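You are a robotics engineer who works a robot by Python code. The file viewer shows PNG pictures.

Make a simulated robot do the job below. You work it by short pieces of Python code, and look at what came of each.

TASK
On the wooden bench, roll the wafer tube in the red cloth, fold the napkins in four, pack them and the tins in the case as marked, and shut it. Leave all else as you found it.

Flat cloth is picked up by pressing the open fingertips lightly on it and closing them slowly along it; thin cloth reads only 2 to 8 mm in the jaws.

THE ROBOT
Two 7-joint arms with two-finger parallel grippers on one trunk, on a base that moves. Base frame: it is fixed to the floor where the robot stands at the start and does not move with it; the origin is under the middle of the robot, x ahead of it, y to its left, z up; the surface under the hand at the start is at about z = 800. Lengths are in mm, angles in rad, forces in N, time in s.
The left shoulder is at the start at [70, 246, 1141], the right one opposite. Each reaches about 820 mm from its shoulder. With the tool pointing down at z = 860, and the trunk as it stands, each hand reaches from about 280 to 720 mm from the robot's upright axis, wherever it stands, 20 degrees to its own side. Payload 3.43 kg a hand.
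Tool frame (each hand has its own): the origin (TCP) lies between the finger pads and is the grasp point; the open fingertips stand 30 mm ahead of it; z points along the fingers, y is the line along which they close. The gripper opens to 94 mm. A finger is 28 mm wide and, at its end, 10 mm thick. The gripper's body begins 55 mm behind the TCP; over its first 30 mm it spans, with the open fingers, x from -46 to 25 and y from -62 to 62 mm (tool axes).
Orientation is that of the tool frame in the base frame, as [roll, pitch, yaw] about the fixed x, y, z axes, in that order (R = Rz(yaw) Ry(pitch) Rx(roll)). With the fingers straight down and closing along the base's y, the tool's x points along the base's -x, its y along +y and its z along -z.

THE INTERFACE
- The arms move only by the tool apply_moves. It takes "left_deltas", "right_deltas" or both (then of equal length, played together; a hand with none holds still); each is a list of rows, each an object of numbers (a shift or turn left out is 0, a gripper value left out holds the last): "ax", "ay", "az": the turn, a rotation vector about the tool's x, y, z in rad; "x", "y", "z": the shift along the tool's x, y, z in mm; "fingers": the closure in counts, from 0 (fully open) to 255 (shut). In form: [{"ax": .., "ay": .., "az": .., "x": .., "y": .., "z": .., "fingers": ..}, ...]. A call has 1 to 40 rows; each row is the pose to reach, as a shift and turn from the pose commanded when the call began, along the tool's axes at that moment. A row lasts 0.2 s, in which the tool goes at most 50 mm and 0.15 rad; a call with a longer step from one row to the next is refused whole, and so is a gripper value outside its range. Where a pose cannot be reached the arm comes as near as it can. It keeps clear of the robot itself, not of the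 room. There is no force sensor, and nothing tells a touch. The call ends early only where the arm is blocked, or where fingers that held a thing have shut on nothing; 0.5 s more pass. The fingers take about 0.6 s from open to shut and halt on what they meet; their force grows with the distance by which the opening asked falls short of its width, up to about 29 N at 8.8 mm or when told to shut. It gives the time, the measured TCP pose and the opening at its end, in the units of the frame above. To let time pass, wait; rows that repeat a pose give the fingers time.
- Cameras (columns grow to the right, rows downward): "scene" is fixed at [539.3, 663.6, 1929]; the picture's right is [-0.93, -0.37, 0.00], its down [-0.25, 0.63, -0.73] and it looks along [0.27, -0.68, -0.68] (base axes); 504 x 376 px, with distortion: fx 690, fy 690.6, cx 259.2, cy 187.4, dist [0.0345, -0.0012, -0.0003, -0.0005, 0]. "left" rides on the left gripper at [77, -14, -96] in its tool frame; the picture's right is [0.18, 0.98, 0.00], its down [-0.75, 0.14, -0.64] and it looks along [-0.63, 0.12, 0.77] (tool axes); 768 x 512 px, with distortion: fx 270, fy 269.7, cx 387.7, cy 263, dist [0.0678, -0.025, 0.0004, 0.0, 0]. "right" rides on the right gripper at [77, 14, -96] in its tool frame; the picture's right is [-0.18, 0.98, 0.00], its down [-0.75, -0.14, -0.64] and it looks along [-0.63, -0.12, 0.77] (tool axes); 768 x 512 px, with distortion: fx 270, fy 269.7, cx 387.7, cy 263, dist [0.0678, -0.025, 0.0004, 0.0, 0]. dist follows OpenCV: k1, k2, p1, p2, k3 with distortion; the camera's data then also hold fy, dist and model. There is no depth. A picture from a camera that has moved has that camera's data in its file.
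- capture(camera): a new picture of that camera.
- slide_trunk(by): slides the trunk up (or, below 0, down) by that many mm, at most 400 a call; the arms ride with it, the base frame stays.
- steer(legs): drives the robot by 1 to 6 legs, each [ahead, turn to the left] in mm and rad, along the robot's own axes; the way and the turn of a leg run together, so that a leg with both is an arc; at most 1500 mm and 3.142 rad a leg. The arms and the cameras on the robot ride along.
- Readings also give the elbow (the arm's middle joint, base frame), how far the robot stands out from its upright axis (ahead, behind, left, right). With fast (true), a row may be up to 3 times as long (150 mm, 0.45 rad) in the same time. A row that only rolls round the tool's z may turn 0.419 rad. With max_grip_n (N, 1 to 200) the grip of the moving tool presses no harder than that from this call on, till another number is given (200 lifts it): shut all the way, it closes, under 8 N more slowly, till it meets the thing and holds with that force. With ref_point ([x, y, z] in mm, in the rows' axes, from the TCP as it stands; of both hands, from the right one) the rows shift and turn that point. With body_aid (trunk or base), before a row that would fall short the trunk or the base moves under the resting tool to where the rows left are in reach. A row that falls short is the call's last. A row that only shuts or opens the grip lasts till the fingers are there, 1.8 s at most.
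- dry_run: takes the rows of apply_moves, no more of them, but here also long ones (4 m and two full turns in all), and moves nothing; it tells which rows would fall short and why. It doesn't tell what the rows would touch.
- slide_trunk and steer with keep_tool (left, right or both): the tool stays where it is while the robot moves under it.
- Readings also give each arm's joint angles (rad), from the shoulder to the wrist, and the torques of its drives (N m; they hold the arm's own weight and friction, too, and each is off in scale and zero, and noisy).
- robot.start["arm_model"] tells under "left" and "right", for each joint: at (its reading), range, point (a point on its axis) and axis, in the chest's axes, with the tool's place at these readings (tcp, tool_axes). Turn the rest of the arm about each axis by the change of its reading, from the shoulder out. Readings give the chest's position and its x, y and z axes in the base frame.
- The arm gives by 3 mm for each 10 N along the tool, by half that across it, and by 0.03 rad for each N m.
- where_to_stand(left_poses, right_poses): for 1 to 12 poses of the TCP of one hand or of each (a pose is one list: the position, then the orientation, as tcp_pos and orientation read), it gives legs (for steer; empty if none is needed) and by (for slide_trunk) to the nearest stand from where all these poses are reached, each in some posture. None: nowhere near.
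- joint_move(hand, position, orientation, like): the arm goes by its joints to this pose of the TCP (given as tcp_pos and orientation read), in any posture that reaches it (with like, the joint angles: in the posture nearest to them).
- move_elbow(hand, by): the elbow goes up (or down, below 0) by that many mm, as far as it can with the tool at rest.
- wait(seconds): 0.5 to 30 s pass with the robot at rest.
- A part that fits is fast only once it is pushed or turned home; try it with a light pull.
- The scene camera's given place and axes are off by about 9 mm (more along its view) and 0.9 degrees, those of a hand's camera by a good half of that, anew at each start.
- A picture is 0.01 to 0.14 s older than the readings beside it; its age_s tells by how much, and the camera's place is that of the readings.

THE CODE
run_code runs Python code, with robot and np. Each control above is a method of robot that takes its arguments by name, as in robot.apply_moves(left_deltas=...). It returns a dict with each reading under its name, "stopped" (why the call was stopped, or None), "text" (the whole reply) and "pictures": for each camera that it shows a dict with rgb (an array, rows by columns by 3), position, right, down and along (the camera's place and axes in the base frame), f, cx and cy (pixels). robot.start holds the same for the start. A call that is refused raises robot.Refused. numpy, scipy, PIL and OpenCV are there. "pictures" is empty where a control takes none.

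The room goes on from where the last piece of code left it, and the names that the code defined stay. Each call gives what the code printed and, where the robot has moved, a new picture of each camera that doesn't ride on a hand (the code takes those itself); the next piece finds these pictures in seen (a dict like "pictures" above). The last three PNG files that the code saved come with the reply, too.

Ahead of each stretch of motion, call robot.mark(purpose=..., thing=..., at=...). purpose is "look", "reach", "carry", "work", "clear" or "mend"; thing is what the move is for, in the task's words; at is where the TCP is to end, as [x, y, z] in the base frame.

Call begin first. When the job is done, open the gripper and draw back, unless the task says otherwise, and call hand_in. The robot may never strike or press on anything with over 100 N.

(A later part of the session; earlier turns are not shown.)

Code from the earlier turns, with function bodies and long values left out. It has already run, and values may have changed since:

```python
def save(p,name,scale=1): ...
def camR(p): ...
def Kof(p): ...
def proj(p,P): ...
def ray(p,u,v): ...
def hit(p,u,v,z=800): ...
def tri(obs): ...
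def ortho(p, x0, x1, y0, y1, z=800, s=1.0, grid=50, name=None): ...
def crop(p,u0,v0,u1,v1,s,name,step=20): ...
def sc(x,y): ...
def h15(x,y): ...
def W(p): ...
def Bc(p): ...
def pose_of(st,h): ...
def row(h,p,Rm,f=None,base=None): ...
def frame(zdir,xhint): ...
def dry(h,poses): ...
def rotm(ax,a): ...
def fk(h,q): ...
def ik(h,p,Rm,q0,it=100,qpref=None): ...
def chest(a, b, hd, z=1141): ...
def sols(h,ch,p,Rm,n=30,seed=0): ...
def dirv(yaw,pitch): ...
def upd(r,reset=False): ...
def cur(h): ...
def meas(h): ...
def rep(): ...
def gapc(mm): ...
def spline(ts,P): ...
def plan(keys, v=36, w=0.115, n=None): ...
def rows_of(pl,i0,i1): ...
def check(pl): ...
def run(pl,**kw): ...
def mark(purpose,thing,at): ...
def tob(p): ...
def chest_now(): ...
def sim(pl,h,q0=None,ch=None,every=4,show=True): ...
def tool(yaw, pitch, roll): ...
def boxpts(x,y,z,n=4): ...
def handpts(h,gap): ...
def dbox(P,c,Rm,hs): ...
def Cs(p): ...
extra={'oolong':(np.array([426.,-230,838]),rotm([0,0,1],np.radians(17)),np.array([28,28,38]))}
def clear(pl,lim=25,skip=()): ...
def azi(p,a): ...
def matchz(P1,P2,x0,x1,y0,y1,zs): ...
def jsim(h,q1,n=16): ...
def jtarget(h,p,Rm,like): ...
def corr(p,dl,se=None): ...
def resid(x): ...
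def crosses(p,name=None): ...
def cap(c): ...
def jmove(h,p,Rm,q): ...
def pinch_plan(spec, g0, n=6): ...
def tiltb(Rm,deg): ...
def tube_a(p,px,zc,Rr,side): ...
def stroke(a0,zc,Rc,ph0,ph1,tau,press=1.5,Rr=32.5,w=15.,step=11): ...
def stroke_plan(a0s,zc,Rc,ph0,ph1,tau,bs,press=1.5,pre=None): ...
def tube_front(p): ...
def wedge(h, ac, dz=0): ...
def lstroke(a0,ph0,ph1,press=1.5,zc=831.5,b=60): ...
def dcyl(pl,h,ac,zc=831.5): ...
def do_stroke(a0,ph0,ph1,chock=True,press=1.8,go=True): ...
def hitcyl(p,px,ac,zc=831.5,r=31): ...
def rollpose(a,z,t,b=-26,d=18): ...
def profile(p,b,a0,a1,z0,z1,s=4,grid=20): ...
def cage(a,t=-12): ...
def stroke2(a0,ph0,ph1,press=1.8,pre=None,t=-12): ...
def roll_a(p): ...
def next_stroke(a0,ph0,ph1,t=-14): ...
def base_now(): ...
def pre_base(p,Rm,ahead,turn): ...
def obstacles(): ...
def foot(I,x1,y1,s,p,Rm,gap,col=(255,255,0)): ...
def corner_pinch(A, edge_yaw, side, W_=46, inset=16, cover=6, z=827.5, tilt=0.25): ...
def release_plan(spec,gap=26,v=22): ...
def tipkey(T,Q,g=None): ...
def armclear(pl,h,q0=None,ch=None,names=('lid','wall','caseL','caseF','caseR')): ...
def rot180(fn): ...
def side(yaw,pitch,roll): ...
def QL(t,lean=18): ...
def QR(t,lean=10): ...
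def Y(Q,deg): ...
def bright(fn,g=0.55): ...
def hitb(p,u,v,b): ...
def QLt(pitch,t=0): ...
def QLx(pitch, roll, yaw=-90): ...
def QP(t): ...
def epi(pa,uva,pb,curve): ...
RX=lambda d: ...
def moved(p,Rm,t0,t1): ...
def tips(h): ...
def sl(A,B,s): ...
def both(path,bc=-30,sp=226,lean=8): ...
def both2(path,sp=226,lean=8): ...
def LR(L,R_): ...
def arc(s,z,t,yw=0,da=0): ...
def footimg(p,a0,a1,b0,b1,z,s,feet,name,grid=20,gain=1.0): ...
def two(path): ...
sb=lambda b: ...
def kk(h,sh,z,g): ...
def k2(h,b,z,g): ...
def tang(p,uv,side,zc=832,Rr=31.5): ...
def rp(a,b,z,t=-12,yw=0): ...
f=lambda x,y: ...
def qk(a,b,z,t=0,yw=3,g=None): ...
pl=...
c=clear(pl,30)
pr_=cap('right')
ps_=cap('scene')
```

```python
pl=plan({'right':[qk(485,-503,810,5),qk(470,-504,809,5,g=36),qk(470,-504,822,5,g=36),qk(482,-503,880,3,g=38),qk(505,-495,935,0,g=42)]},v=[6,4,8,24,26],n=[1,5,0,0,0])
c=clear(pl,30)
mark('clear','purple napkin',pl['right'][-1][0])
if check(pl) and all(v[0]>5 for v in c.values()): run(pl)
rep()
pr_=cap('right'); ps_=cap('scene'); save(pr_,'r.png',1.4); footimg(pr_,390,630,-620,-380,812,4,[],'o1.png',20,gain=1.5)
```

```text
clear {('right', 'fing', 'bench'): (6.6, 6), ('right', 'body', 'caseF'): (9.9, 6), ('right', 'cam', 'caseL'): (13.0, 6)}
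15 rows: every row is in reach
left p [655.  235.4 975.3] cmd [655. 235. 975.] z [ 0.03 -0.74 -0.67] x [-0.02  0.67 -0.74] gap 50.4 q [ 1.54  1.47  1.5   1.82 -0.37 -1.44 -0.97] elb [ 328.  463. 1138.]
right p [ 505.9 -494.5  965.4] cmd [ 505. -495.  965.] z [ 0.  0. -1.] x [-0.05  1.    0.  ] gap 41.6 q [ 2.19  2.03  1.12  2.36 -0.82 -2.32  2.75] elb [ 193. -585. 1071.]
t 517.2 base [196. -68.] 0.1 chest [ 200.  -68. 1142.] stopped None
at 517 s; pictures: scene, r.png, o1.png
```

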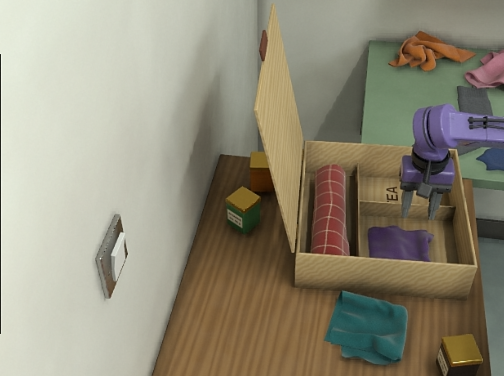

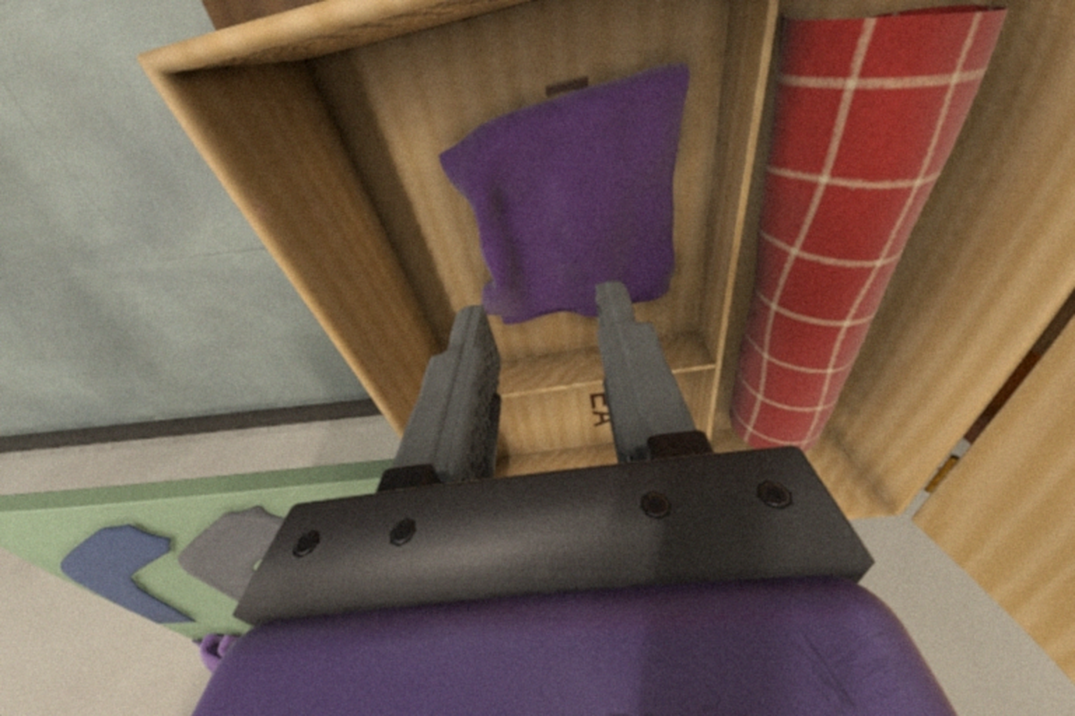

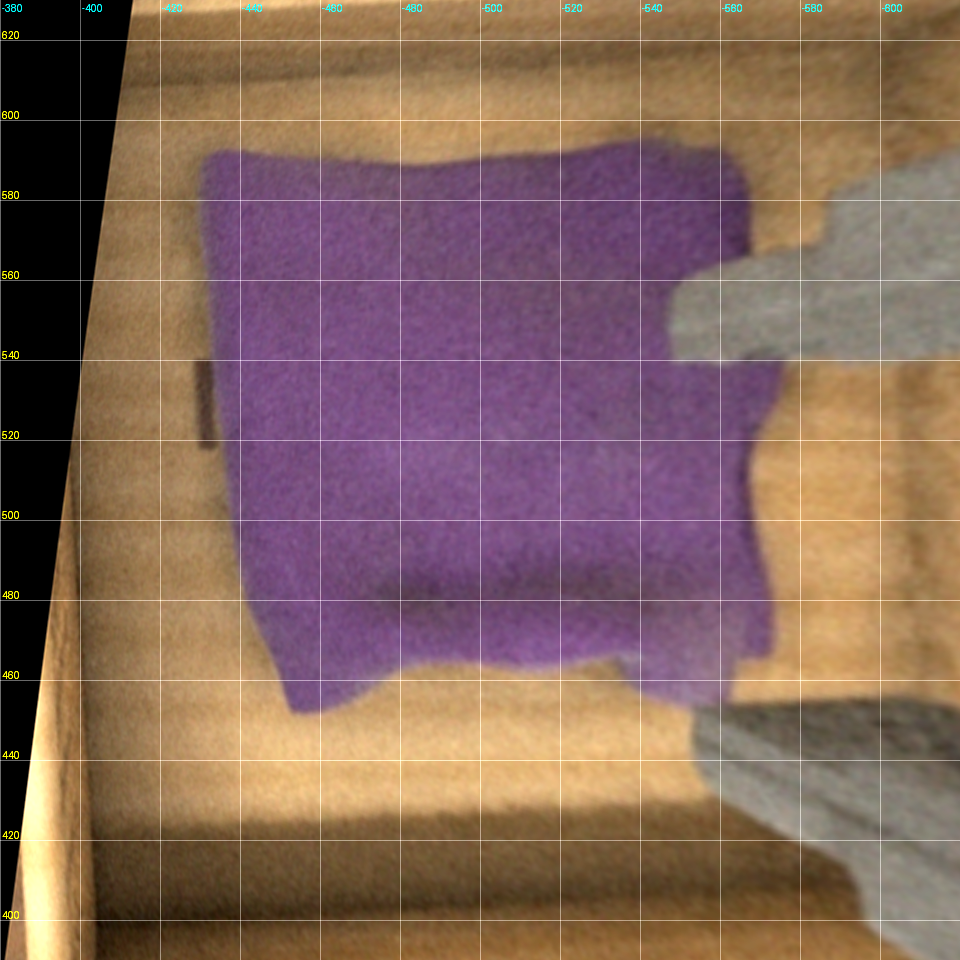

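```python
ks=[qk(545,-420,945,2,10,44),qk(556,-335,925,2,8,44),qk(538,-296,865,1,0,44)]
for yw in (-6,-2,2):
    pl=plan({'right':ks+[qk(532,-293,800,-1,yw,44),qk(552,-294,800,-1,yw,4),qk(570,-295,880,0,yw),qk(585,-300,960,0,8),qk(595,-340,1045,0,18)]},v=30)
    print(yw); check(pl)
sim(pl,'right'); clear(pl,30,skip=('teal',))
```

```text
-6
23 rows: every row is in reach
-2
23 rows: every row is in reach
2
23 rows: every row is in reach
0 [ 517. -477.  968.] [ 2.2   1.95  1.09  2.35 -0.81 -2.29  2.77] [ 213. -593. 1083.] 0.0 0.0
4 [ 555. -359.  965.] [ 2.21  1.45  0.96  2.36 -0.87 -1.9   2.92] [ 328. -599. 1164.] 0.0 0.0
8 [ 539. -296.  895.] [ 2.53  0.87  0.36  2.42 -1.13 -1.08  2.98] [ 406. -529. 1285.] 0.0 0.02
12 [ 551. -294.  830.] [ 2.42  0.32  0.16  2.33 -1.24 -0.41  2.88] [ 475. -400. 1330.] 0.0 0.0
16 [ 576. -296.  937.] [ 2.72  0.57  0.25  2.32 -0.75 -0.89  2.59] [ 398. -463. 1358.] 0.0 0.0
20 [ 591. -320. 1042.] [ 2.95  0.76  0.31  2.22 -0.49 -1.37  2.44] [ 340. -508. 1348.] 2.5 0.01
22 [ 595. -340. 1075.] [ 2.95  0.95  0.43  2.16 -0.47 -1.65  2.48] [ 332. -543. 1311.] 0.3 0.0
clear {('right', 'fing', 'bench'): (-0.6, 11), ('right', 'body', 'oolong'): (24.0, 11)}
at 517 s; pictures: scene
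```

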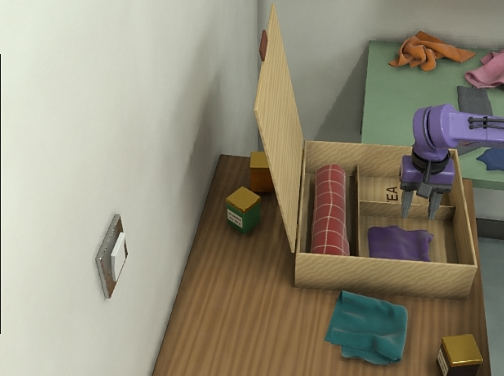

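```python
pl=plan({'right':[qk(545,-420,945,2,10,44),qk(556,-335,925,2,6,44),qk(538,-296,858,1,-4,44)]},v=32)
c=clear(pl,30)
mark('reach','teal napkin',[533,-293,830])
if check(pl) and all(v[0]>10 for v in c.values()): run(pl)
rep()
pr_=cap('right'); save(pr_,'r.png',1.4); footimg(pr_,470,690,-400,-190,810,4.4,[],'o1.png',20,gain=1.5)
```

```text
clear {('right', 'fing', 'teal'): (17.4, 8)}
9 rows: every row is in reach
left p [655.  235.  975.4] cmd [655. 235. 975.] z [ 0.03 -0.74 -0.67] x [-0.02  0.67 -0.74] gap 50.4 q [ 1.54  1.47  1.5   1.82 -0.36 -1.44 -0.97] elb [ 328.  463. 1138.]
right p [ 539.3 -296.1  888.4] cmd [ 538.5 -296.   888. ] z [-0.02 -0.   -1.  ] x [ 0.07  1.   -0.  ] gap 44.6 q [ 2.56  0.74  0.29  2.42 -1.11 -0.92  3.  ] elb [ 416. -502. 1311.]
t 519.6 base [196. -68.] 0.1 chest [ 200.  -69. 1142.] stopped None
at 520 s; pictures: scene, r.png, o1.png
```

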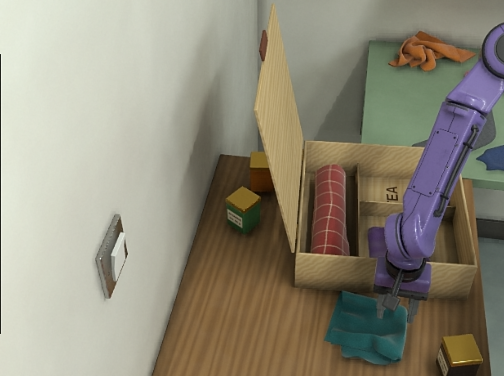

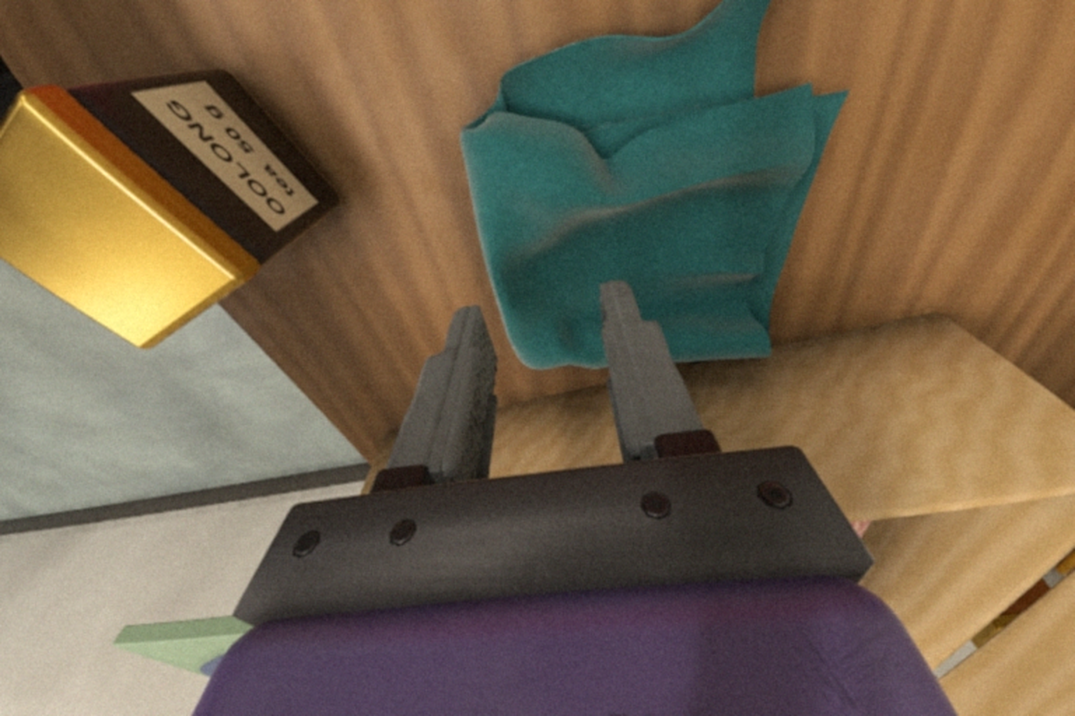

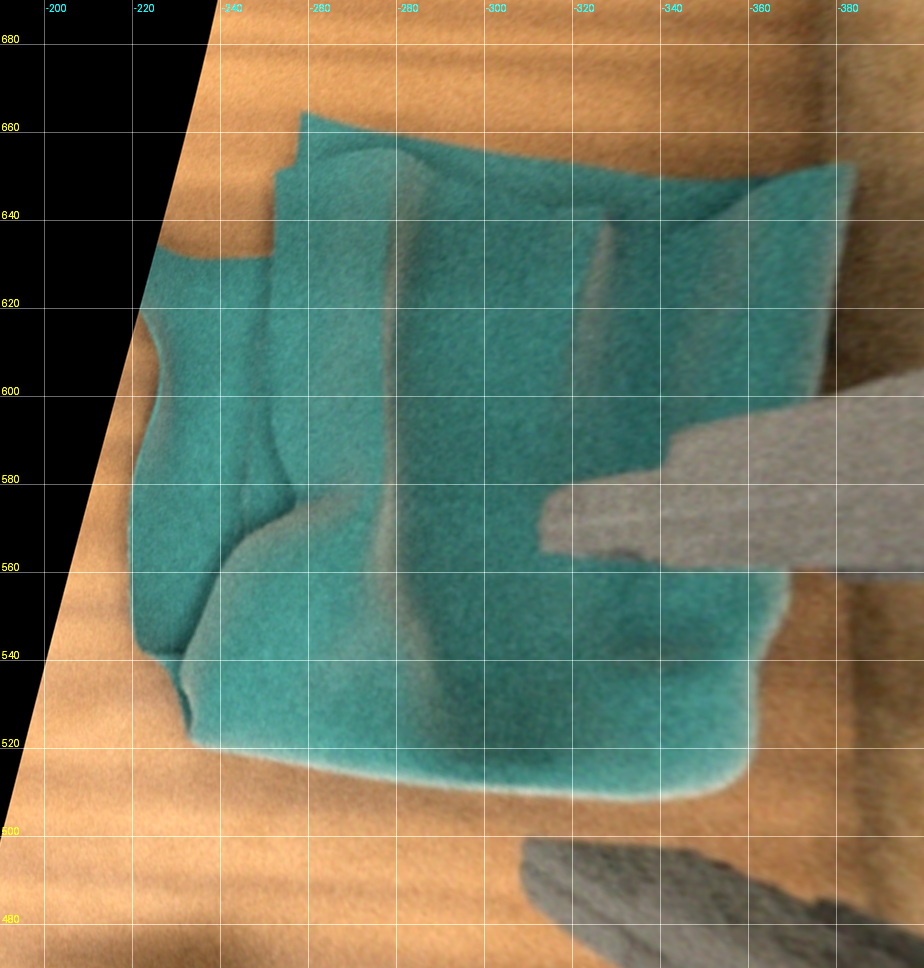

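```python
g0=46; Qq=Y(QP(-1.2),-3); dirq=np.array([np.cos(np.radians(-3)),np.sin(np.radians(-3)),0])
Pq=np.array([506.5,-295,829.5])+dirq*g0/2
pl=plan({'right':[(Pq+[0,0,22],Qq,g0),(Pq,Qq,g0)]},v=[20,9])
c=clear(pl,30,skip=('teal',))
ok=check(pl)
if ok: run(pl)
rep()
pa=cap('right'); crop(pa,280,100,500,320,4,'ra.png'); bright('ra.png')
if ok:
    mark('work','teal napkin',Pq+dirq*20)
    pl=pinch_plan({'right':dirq*(g0-5)/2},g0,n=6)
    run(pl,max_grip_n=25); rep()
pr_=cap('right'); crop(pr_,240,40,560,320,3,'rc.png'); bright('rc.png')
```

```text
clear {('right', 'fing', 'bench'): (-1.2, 4), ('right', 'body', 'oolong'): (21.7, 4)}
5 rows: every row is in reach
left p [654.6 235.6 975.5] cmd [655. 235. 975.] z [ 0.03 -0.74 -0.67] x [-0.02  0.67 -0.74] gap 50.4 q [ 1.54  1.47  1.5   1.82 -0.36 -1.44 -0.97] elb [ 328.  463. 1138.]
right p [ 530.2 -295.5  831.6] cmd [ 529.5 -296.2  829.5] z [ 0.03 -0.   -1.  ] x [ 0.05  1.   -0.  ] gap 44.5 q [ 2.47  0.16  0.1   2.4  -1.3  -0.23  3.01] elb [ 473. -357. 1347.]
t 521.2 base [196. -68.] 0.1 chest [ 199.  -68. 1142.] stopped None
left p [654.4 235.8 975.5] cmd [655. 235. 975.] z [ 0.02 -0.74 -0.67] x [-0.02  0.67 -0.74] gap 50.4 q [ 1.54  1.47  1.5   1.82 -0.37 -1.44 -0.97] elb [ 328.  463. 1138.]
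right p [ 550.  -296.5  832.2] cmd [ 549.9 -297.3  829.5] z [ 0.02 -0.   -1.  ] x [ 0.06  1.   -0.  ] gap 2.7 q [ 2.45  0.16  0.1   2.34 -1.05 -0.25  2.77] elb [ 475. -356. 1345.]
t 523.3 base [196. -68.] 0.1 chest [ 199.  -68. 1142.] stopped None
at 523 s; pictures: scene, ra.png, rc.png
```

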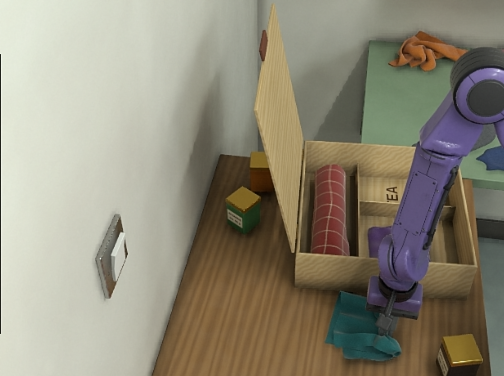

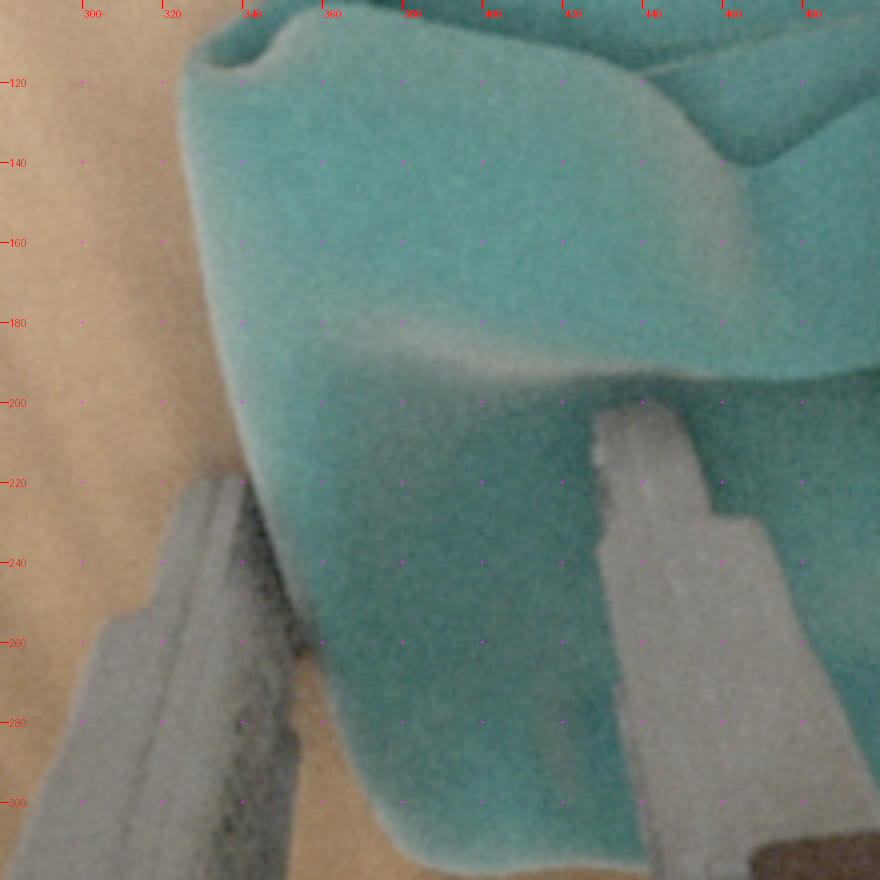

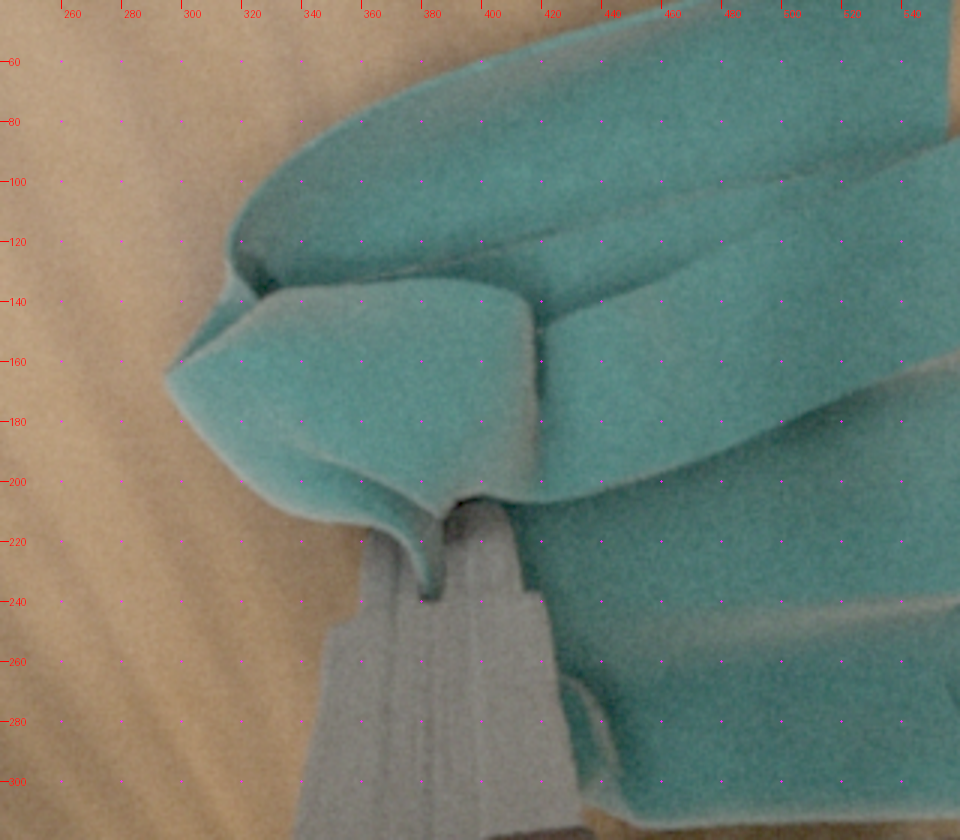

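```python
p,Q=cur('right')
pl=plan({'right':[(p+[4,2,28],Q,None),(p+[22,8,85],Q,None),(p+[36,12,155],Y(Q,4),None)]},v=[12,22,24])
c=clear(pl,40,skip=('teal',))
mark('carry','teal napkin',[485,-500,860])
if check(pl): run(pl)
rep()
pr_=cap('right'); ps_=cap('scene'); crop(pr_,240,0,560,320,3,'rc.png'); bright('rc.png'); crop(ps_,300,240,460,376,6,'sc.png'); bright('sc.png')
```

```text
clear {('right', 'fing', 'bench'): (5.4, 0), ('right', 'body', 'caseL'): (39.7, 0), ('right', 'body', 'oolong'): (36.9, 0)}
9 rows: every row is in reach
left p [655.  235.4 975.4] cmd [655. 235. 975.] z [ 0.03 -0.74 -0.67] x [-0.02  0.67 -0.74] gap 50.4 q [ 1.54  1.47  1.5   1.82 -0.36 -1.44 -0.97] elb [ 328.  463. 1137.]
right p [ 586.2 -284.2  984.9] cmd [ 585.9 -285.3  984.5] z [ 0.02 -0.   -1.  ] x [-0.02  1.   -0.  ] gap 2.7 q [ 2.87  0.46  0.26  2.29 -0.5  -0.94  2.52] elb [ 370. -436. 1386.]
t 525.7 base [196. -68.] 0.1 chest [ 200.  -68. 1142.] stopped None
at 526 s; pictures: scene, rc.png, sc.png
```

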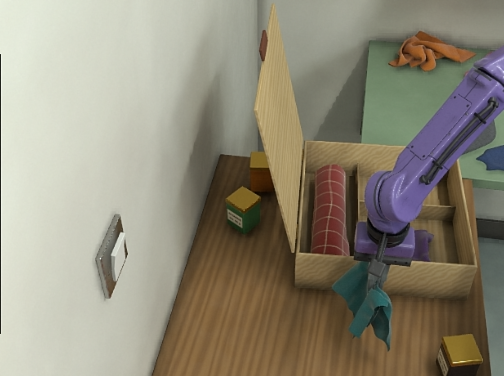

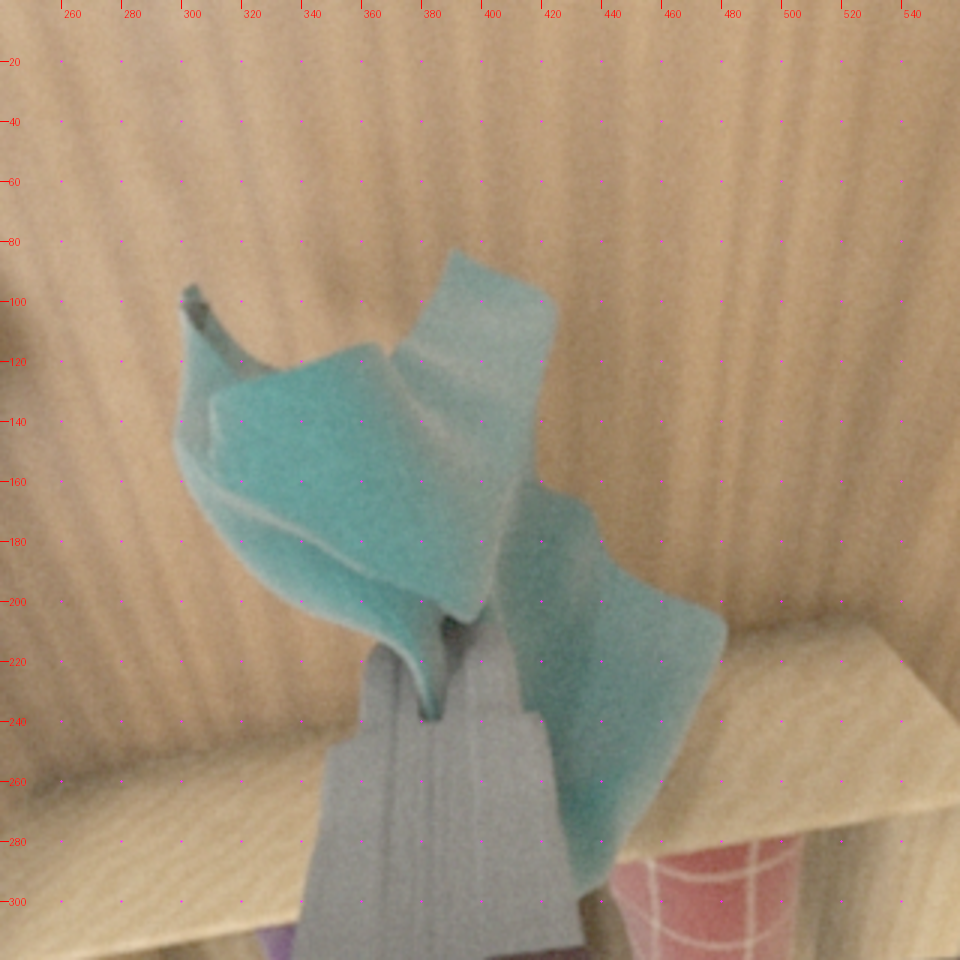

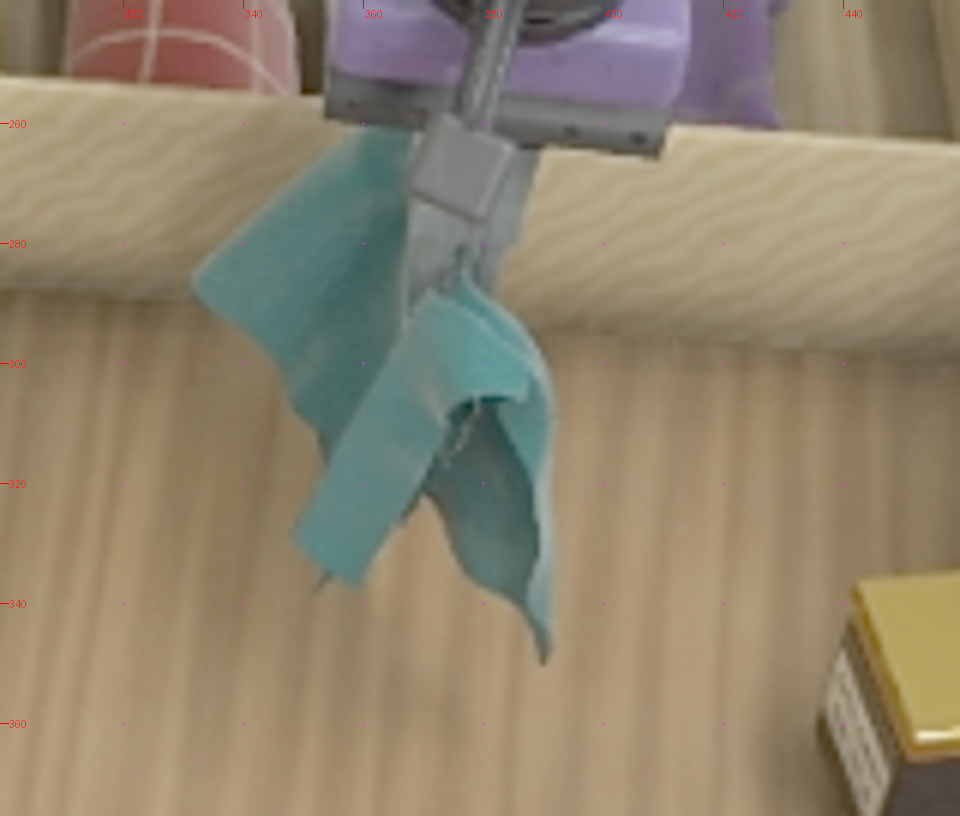

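```python
p,Q=meas('right'); T=p+30*Q[:,2]
# scene offset from the fingertips themselves
print('tip in scene',proj(ps_,T+[0,14,0]))
for n,a_,b_ in [('near corner',(303,96),(390,350)),('top left',(391,84),(359,337)),('top left2',(424,100),(348,330)),('top right',(481,208),(332,286)),('mid bottom',(433,168),(348,307))]:
    X,e=tri([(pr_,*a_),(ps_,*b_)]); print(n,(X-T).round(),e)
pl_=cap('left'); crop(pl_,300,140,460,300,6,'lc.png'); bright('lc.png')
```

```text
tip in scene [373.4  291.48]
near corner [ -46.   57. -107.] [3.3, 3.3]
top left [ 15.  55. -83.] [0.4, 0.4]
top left2 [ 36.  42. -84.] [0.3, 0.3]
top right [ 72. -35. -60.] [1.2, 1.2]
mid bottom [ 39.  -1. -73.] [1.0, 1.0]
at 527 s; pictures: lc.png
```

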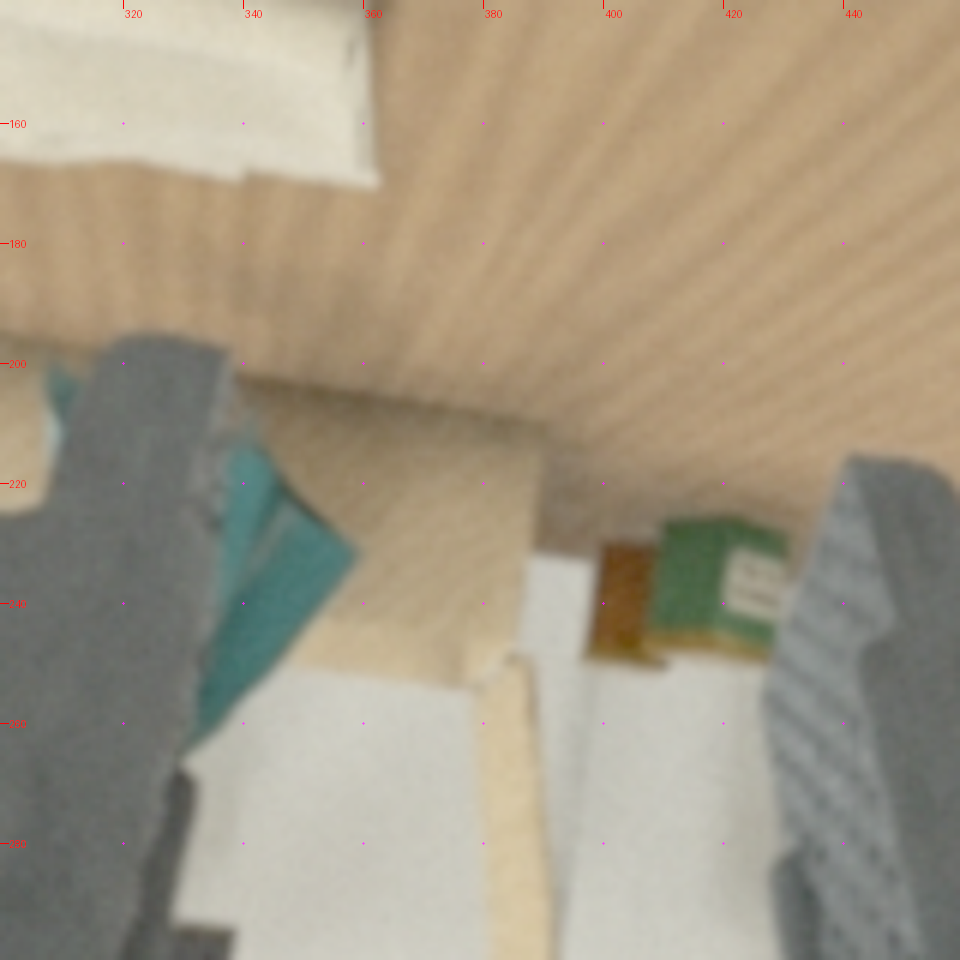

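```python
del extra['teal']
ks=[qk(618,-305,1022,-2,12),qk(628,-385,1046,-8,18),qk(608,-475,1030,-15,14),qk(585,-500,985,-20,9),qk(578,-500,948,-20,8)]
rest=[qk(562,-500,920,-17,8),qk(535,-500,890,-10,8),qk(505,-500,860,-2,8),qk(484,-500,838,3,8),qk(475,-500,824,5,8)]
pl=plan({'right':ks+rest},v=28); check(pl); clear(pl,30)
pl=plan({'right':ks},v=[28,30,30,26,20])
c=clear(pl,40); armclear(pl,'right')
if check(pl) and all(v[0]>15 for v in c.values()): run(pl)
rep()
pr_=cap('right'); ps_=cap('scene'); save(pr_,'r.png',1.4); crop(ps_,310,160,470,290,6,'sc.png'); bright('sc.png')
```

```text
25 rows: every row is in reach
clear {('right', 'body', 'caseF'): (16.6, 24), ('right', 'fing', 'bench'): (23.1, 24), ('right', 'cam', 'caseL'): (27.7, 24)}
clear {}
arm right {'caseF': (78, 14)} q end [ 2.83  2.35  0.74  2.32 -1.08 -2.44  2.55]
15 rows: every row is in reach
left p [655.1 235.3 975.4] cmd [655. 235. 975.] z [ 0.03 -0.74 -0.67] x [-0.02  0.67 -0.74] gap 50.4 q [ 1.54  1.47  1.5   1.82 -0.36 -1.44 -0.97] elb [ 328.  463. 1138.]
right p [ 568.7 -501.   976.4] cmd [ 567.8 -501.4  976.2] z [ 0.33  0.05 -0.94] x [-0.14  0.99  0.  ] gap 2.7 q [ 2.55  2.17  0.88  2.32 -1.15 -2.09  2.41] elb [ 207. -567. 1013.]
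t 530.4 base [196. -68.] 0.1 chest [ 200.  -68. 1142.] stopped None
at 531 s; pictures: scene, r.png, sc.png
```

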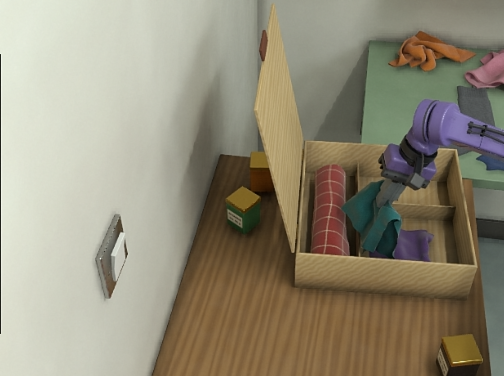

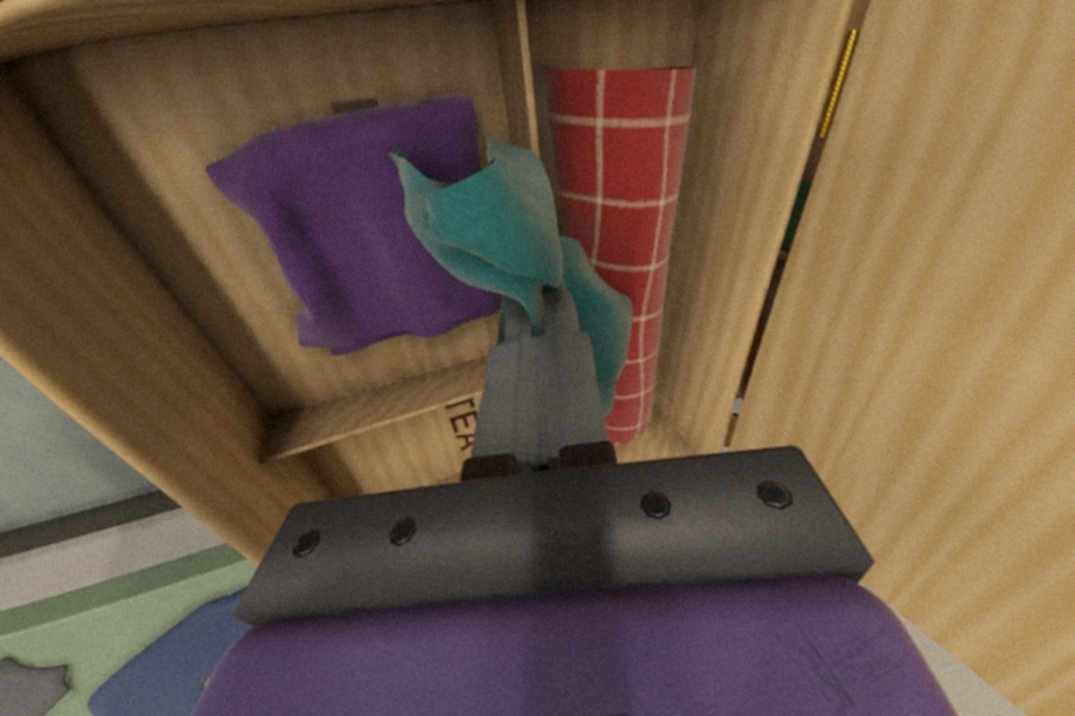

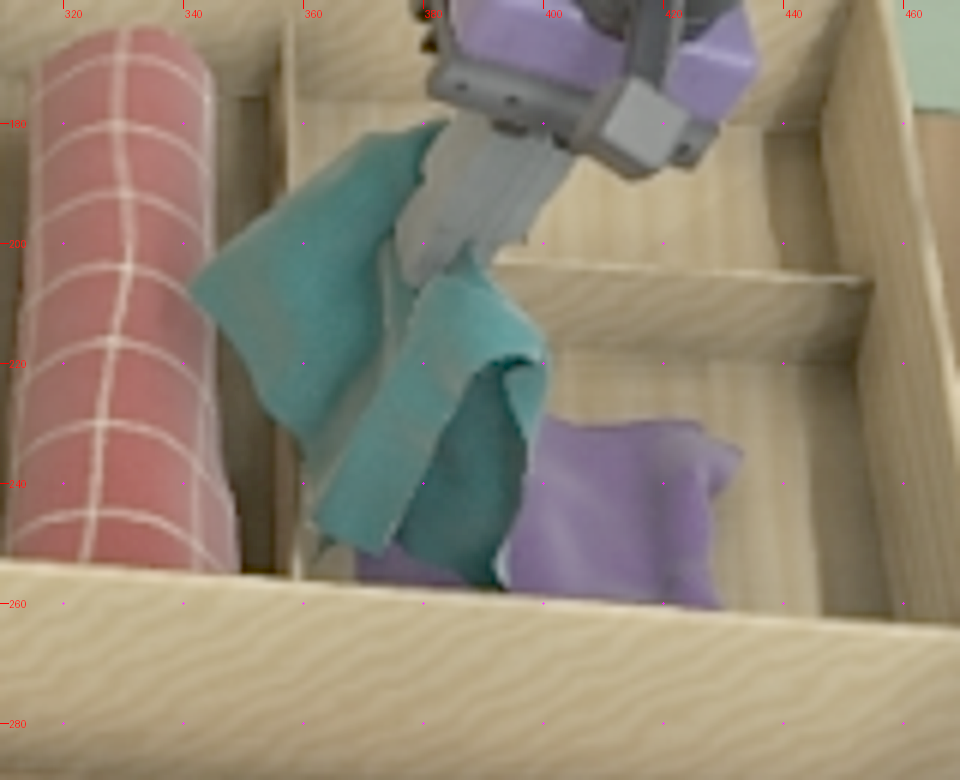

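```python
rest=[qk(570,-500,924,-19,8),qk(548,-500,897,-13,8),qk(518,-500,872,-5,8)]
pl=plan({'right':rest},v=[14,16,18])
c=clear(pl,30)
if check(pl) and all(v[0]>10 for v in c.values()): run(pl)
rep()
pr_=cap('right'); ps_=cap('scene'); crop(pr_,260,0,600,320,3,'rc.png'); bright('rc.png'); crop(ps_,310,160,470,290,6,'sc.png'); bright('sc.png')
```

```text
clear {}
7 rows: every row is in reach
left p [655.1 235.3 975.2] cmd [655. 235. 975.] z [ 0.03 -0.74 -0.67] x [-0.02  0.67 -0.74] gap 50.4 q [ 1.54  1.47  1.5   1.82 -0.36 -1.44 -0.97] elb [ 328.  463. 1137.]
right p [ 516.3 -499.3  902.3] cmd [ 515.4 -500.4  901.9] z [ 0.09  0.01 -1.  ] x [-0.14  0.99 -0.  ] gap 2.7 q [ 2.39  2.22  0.81  2.34 -1.19 -2.18  2.45] elb [ 178. -558. 1012.]
t 532.7 base [196. -68.] 0.1 chest [ 200.  -68. 1141.] stopped None
at 533 s; pictures: scene, rc.png, sc.png
```

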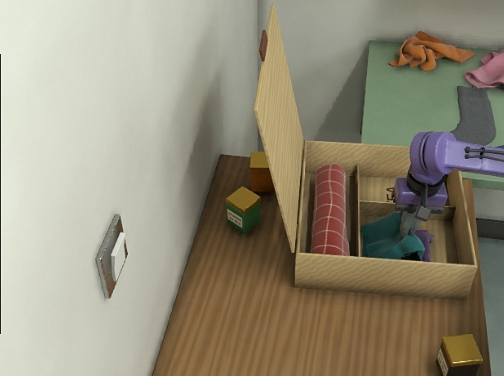

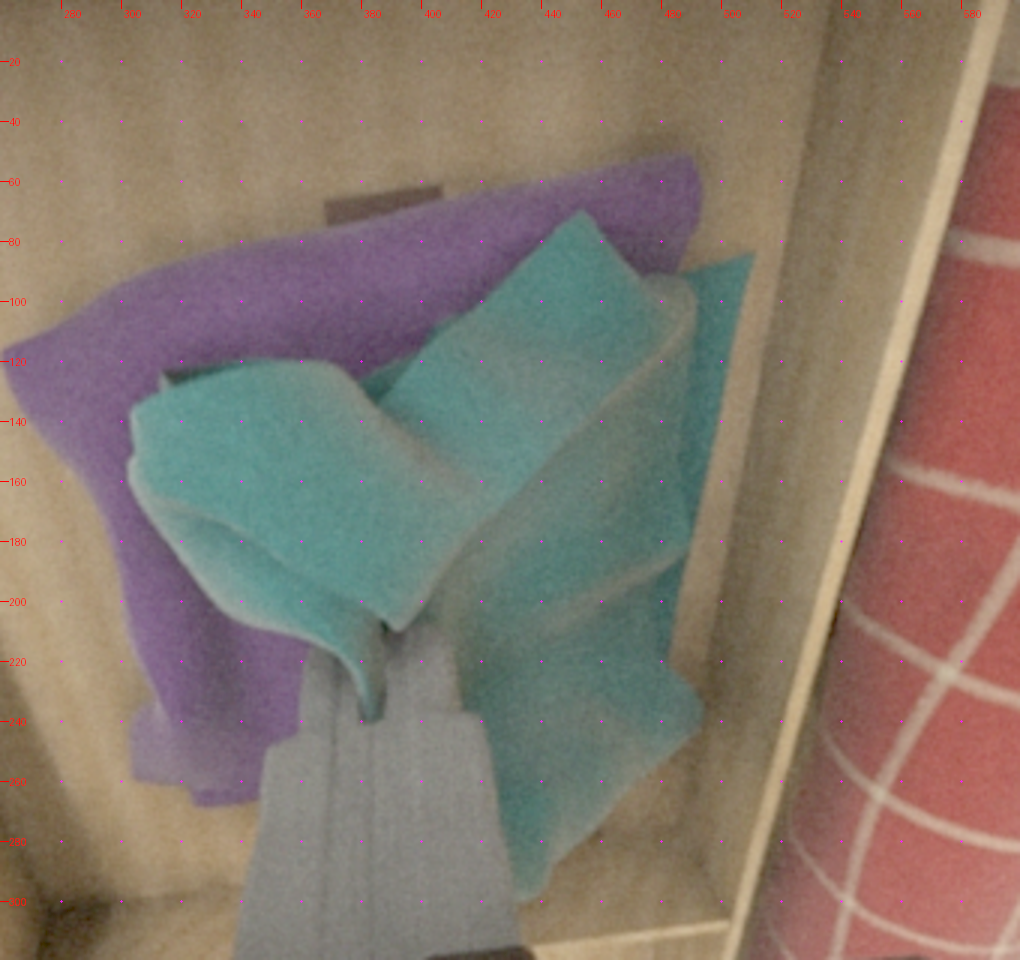

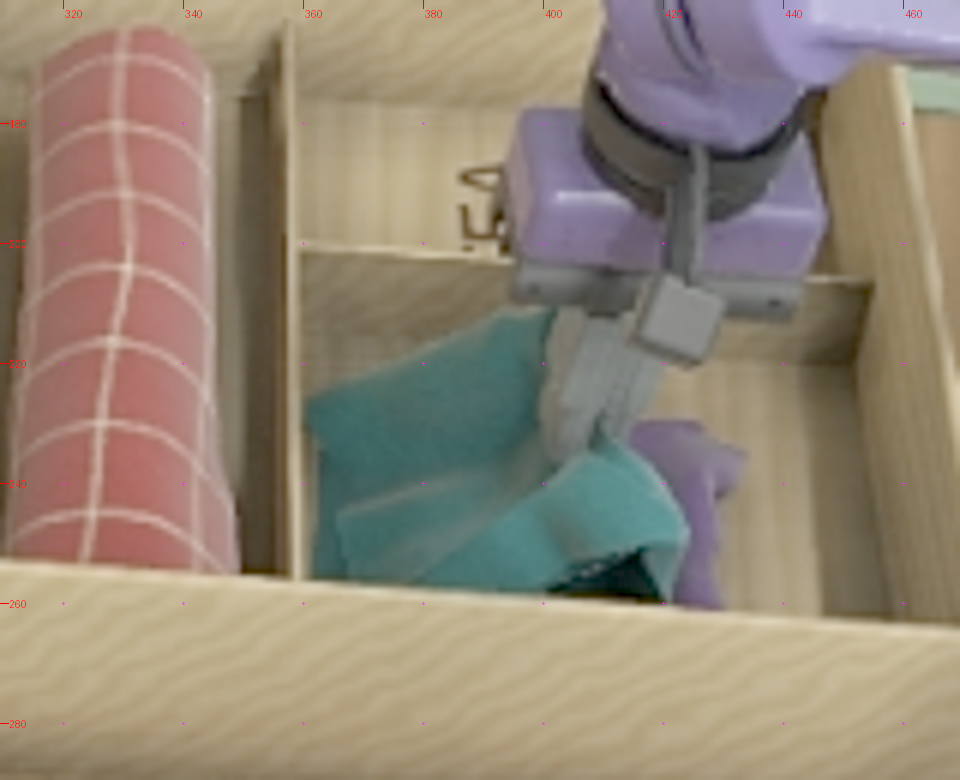

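```python
pl=plan({'right':[qk(495,-500,850,0,8),qk(480,-500,830,4,8),qk(475,-500,818,5,8)]},v=[16,14,8])
c=clear(pl,30)
if check(pl) and all(v[0]>8 for v in c.values()): run(pl)
pa=cap('right'); save(pa,'ra.png',1.4)
pl=plan({'right':[qk(461,-502,816,6,8,g=34),qk(461,-502,830,6,8,g=36),qk(476,-501,885,3,7,g=38),qk(510,-490,940,0,6,g=44)]},v=[4,8,24,26],n=[5,0,0,0])
c=clear(pl,30)
mark('clear','teal napkin',pl['right'][-1][0])
if check(pl) and all(v[0]>5 for v in c.values()): run(pl)
rep()
pr_=cap('right'); ps_=cap('scene'); save(pr_,'r.png',1.4); footimg(pr_,390,630,-620,-380,822,4,[],'o1.png',20,gain=1.5)
```

```text
clear {('right', 'body', 'caseF'): (13.8, 5), ('right', 'fing', 'bench'): (17.1, 5), ('right', 'cam', 'caseL'): (21.7, 5)}
6 rows: every row is in reach
clear {('right', 'fing', 'bench'): (13.2, 4), ('right', 'body', 'caseF'): (3.1, 4), ('right', 'cam', 'caseL'): (18.8, 4), ('right', 'fing', 'caseF'): (23.6, 6)}
13 rows: every row is in reach
left p [655.1 235.5 975.3] cmd [655. 235. 975.] z [ 0.03 -0.74 -0.67] x [-0.02  0.67 -0.74] gap 50.4 q [ 1.54  1.47  1.5   1.82 -0.37 -1.44 -0.97] elb [ 328.  463. 1138.]
right p [ 478.7 -498.8  848.9] cmd [ 477.6 -499.6  847.9] z [-0.08 -0.01 -1.  ] x [-0.14  0.99 -0.  ] gap 2.7 q [ 2.3   2.24  0.7   2.32 -1.27 -2.2   2.46] elb [ 165. -554. 1016.]
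t 534.4 base [196. -68.] 0.1 chest [ 200.  -68. 1142.] stopped None
at 534 s; pictures: scene, ra.png, r.png, o1.png
```

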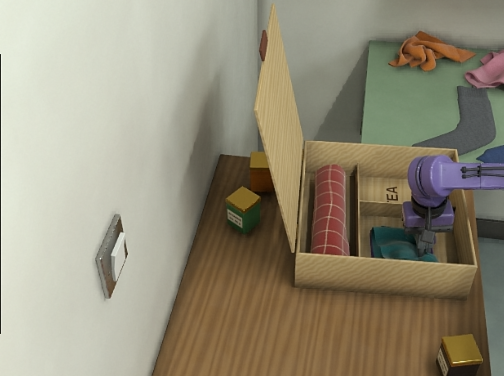

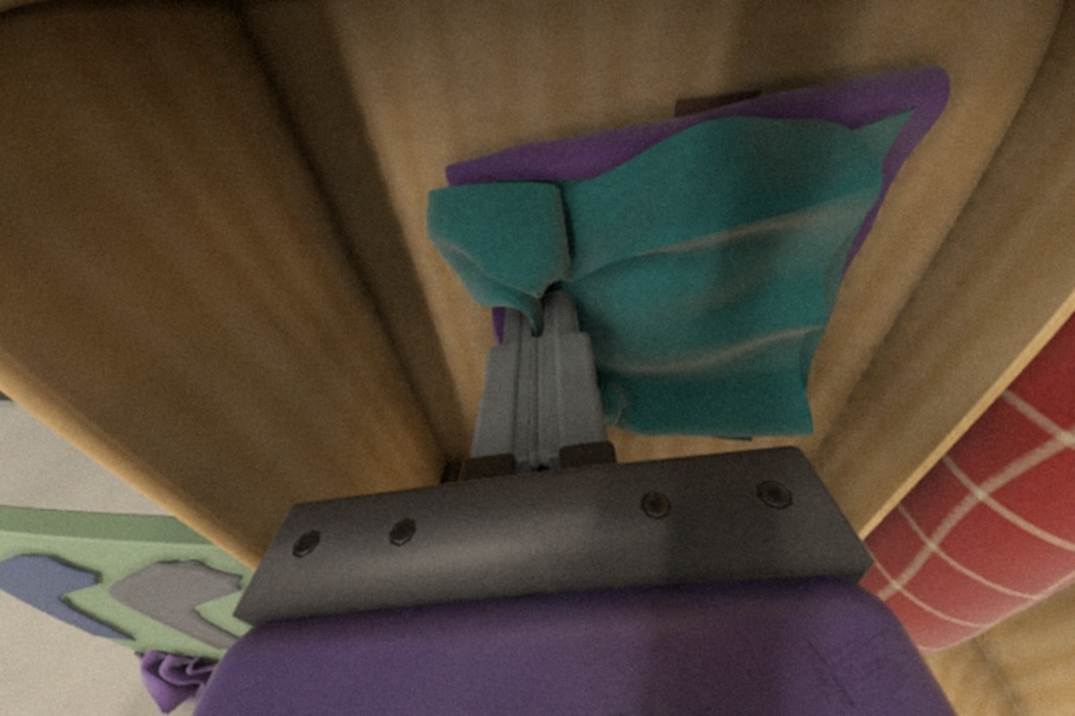

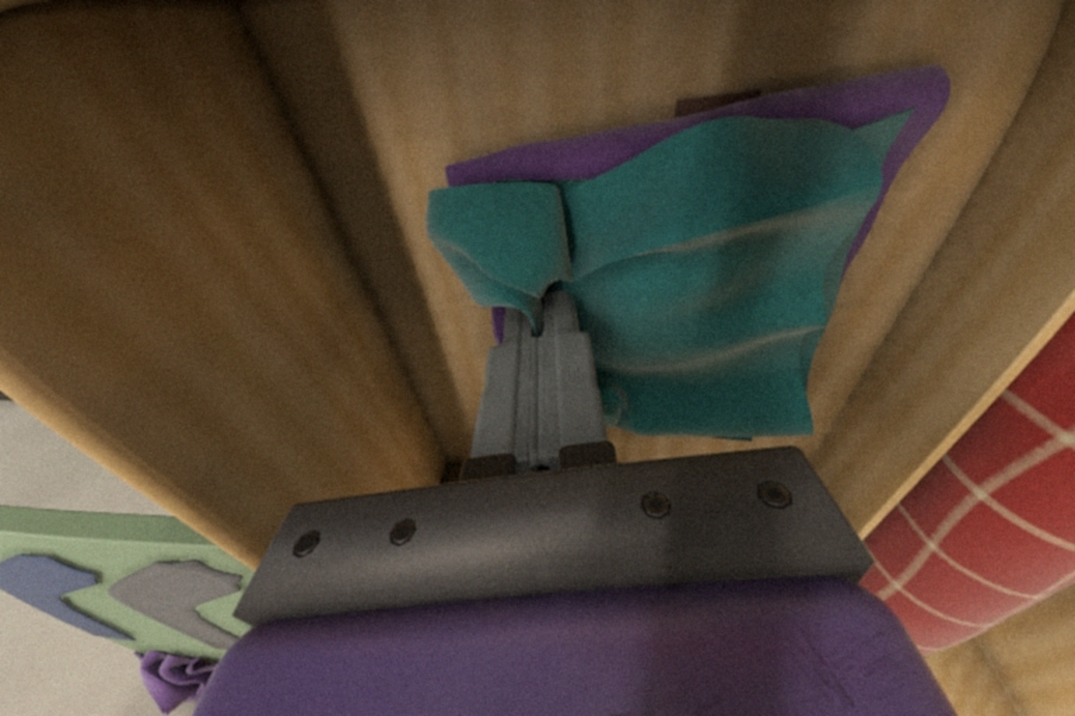

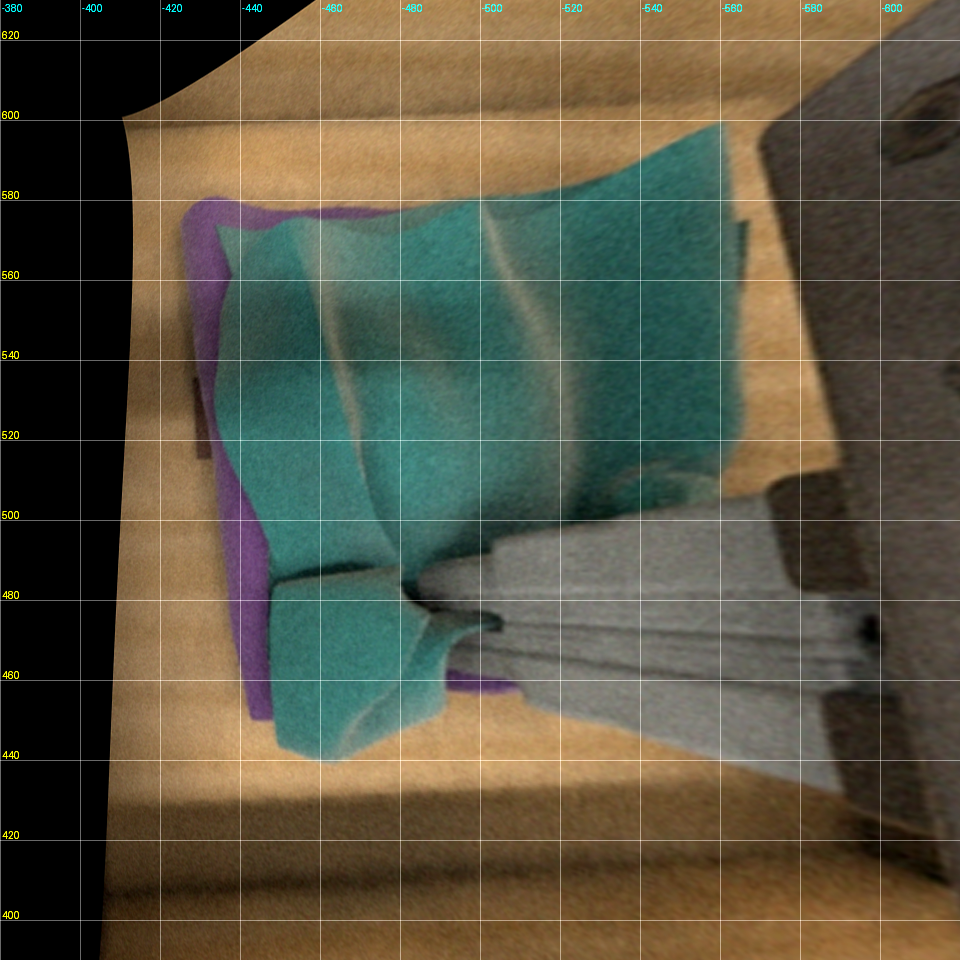

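```python
pl=plan({'right':[qk(464,-501,818,9,8,g=34),qk(465,-501,832,9,8,g=36),qk(480,-501,885,4,7,g=38),qk(510,-490,940,0,6,g=44)]},v=[4,8,24,26],n=[4,0,0,0])
c=clear(pl,30)
mark('clear','teal napkin',pl['right'][-1][0])
if check(pl) and all(v[0]>5 for v in c.values()): run(pl)
rep()
pr_=cap('right'); ps_=cap('scene'); save(pr_,'r.png',1.4); footimg(pr_,390,630,-620,-380,822,4,[],'o1.png',20,gain=1.5); crop(ps_,340,190,470,280,7,'sc.png'); bright('sc.png')
```

```text
clear {('right', 'fing', 'bench'): (13.8, 3), ('right', 'body', 'caseF'): (11.0, 2), ('right', 'cam', 'caseL'): (17.7, 3), ('right', 'fing', 'caseF'): (29.2, 4)}
12 rows: every row is in reach
left p [655.1 235.4 975.3] cmd [655. 235. 975.] z [ 0.03 -0.74 -0.67] x [-0.02  0.67 -0.74] gap 50.4 q [ 1.54  1.47  1.5   1.82 -0.37 -1.44 -0.97] elb [ 328.  463. 1138.]
right p [ 510.8 -489.3  970.7] cmd [ 510. -490.  970.] z [-0. -0. -1.] x [-0.1   0.99 -0.  ] gap 43.6 q [ 2.22  2.    1.1   2.35 -0.8  -2.34  2.74] elb [ 203. -589. 1073.]
t 537.4 base [196. -68.] 0.1 chest [ 200.  -68. 1142.] stopped None
at 537 s; pictures: scene, r.png, o1.png, sc.png
```

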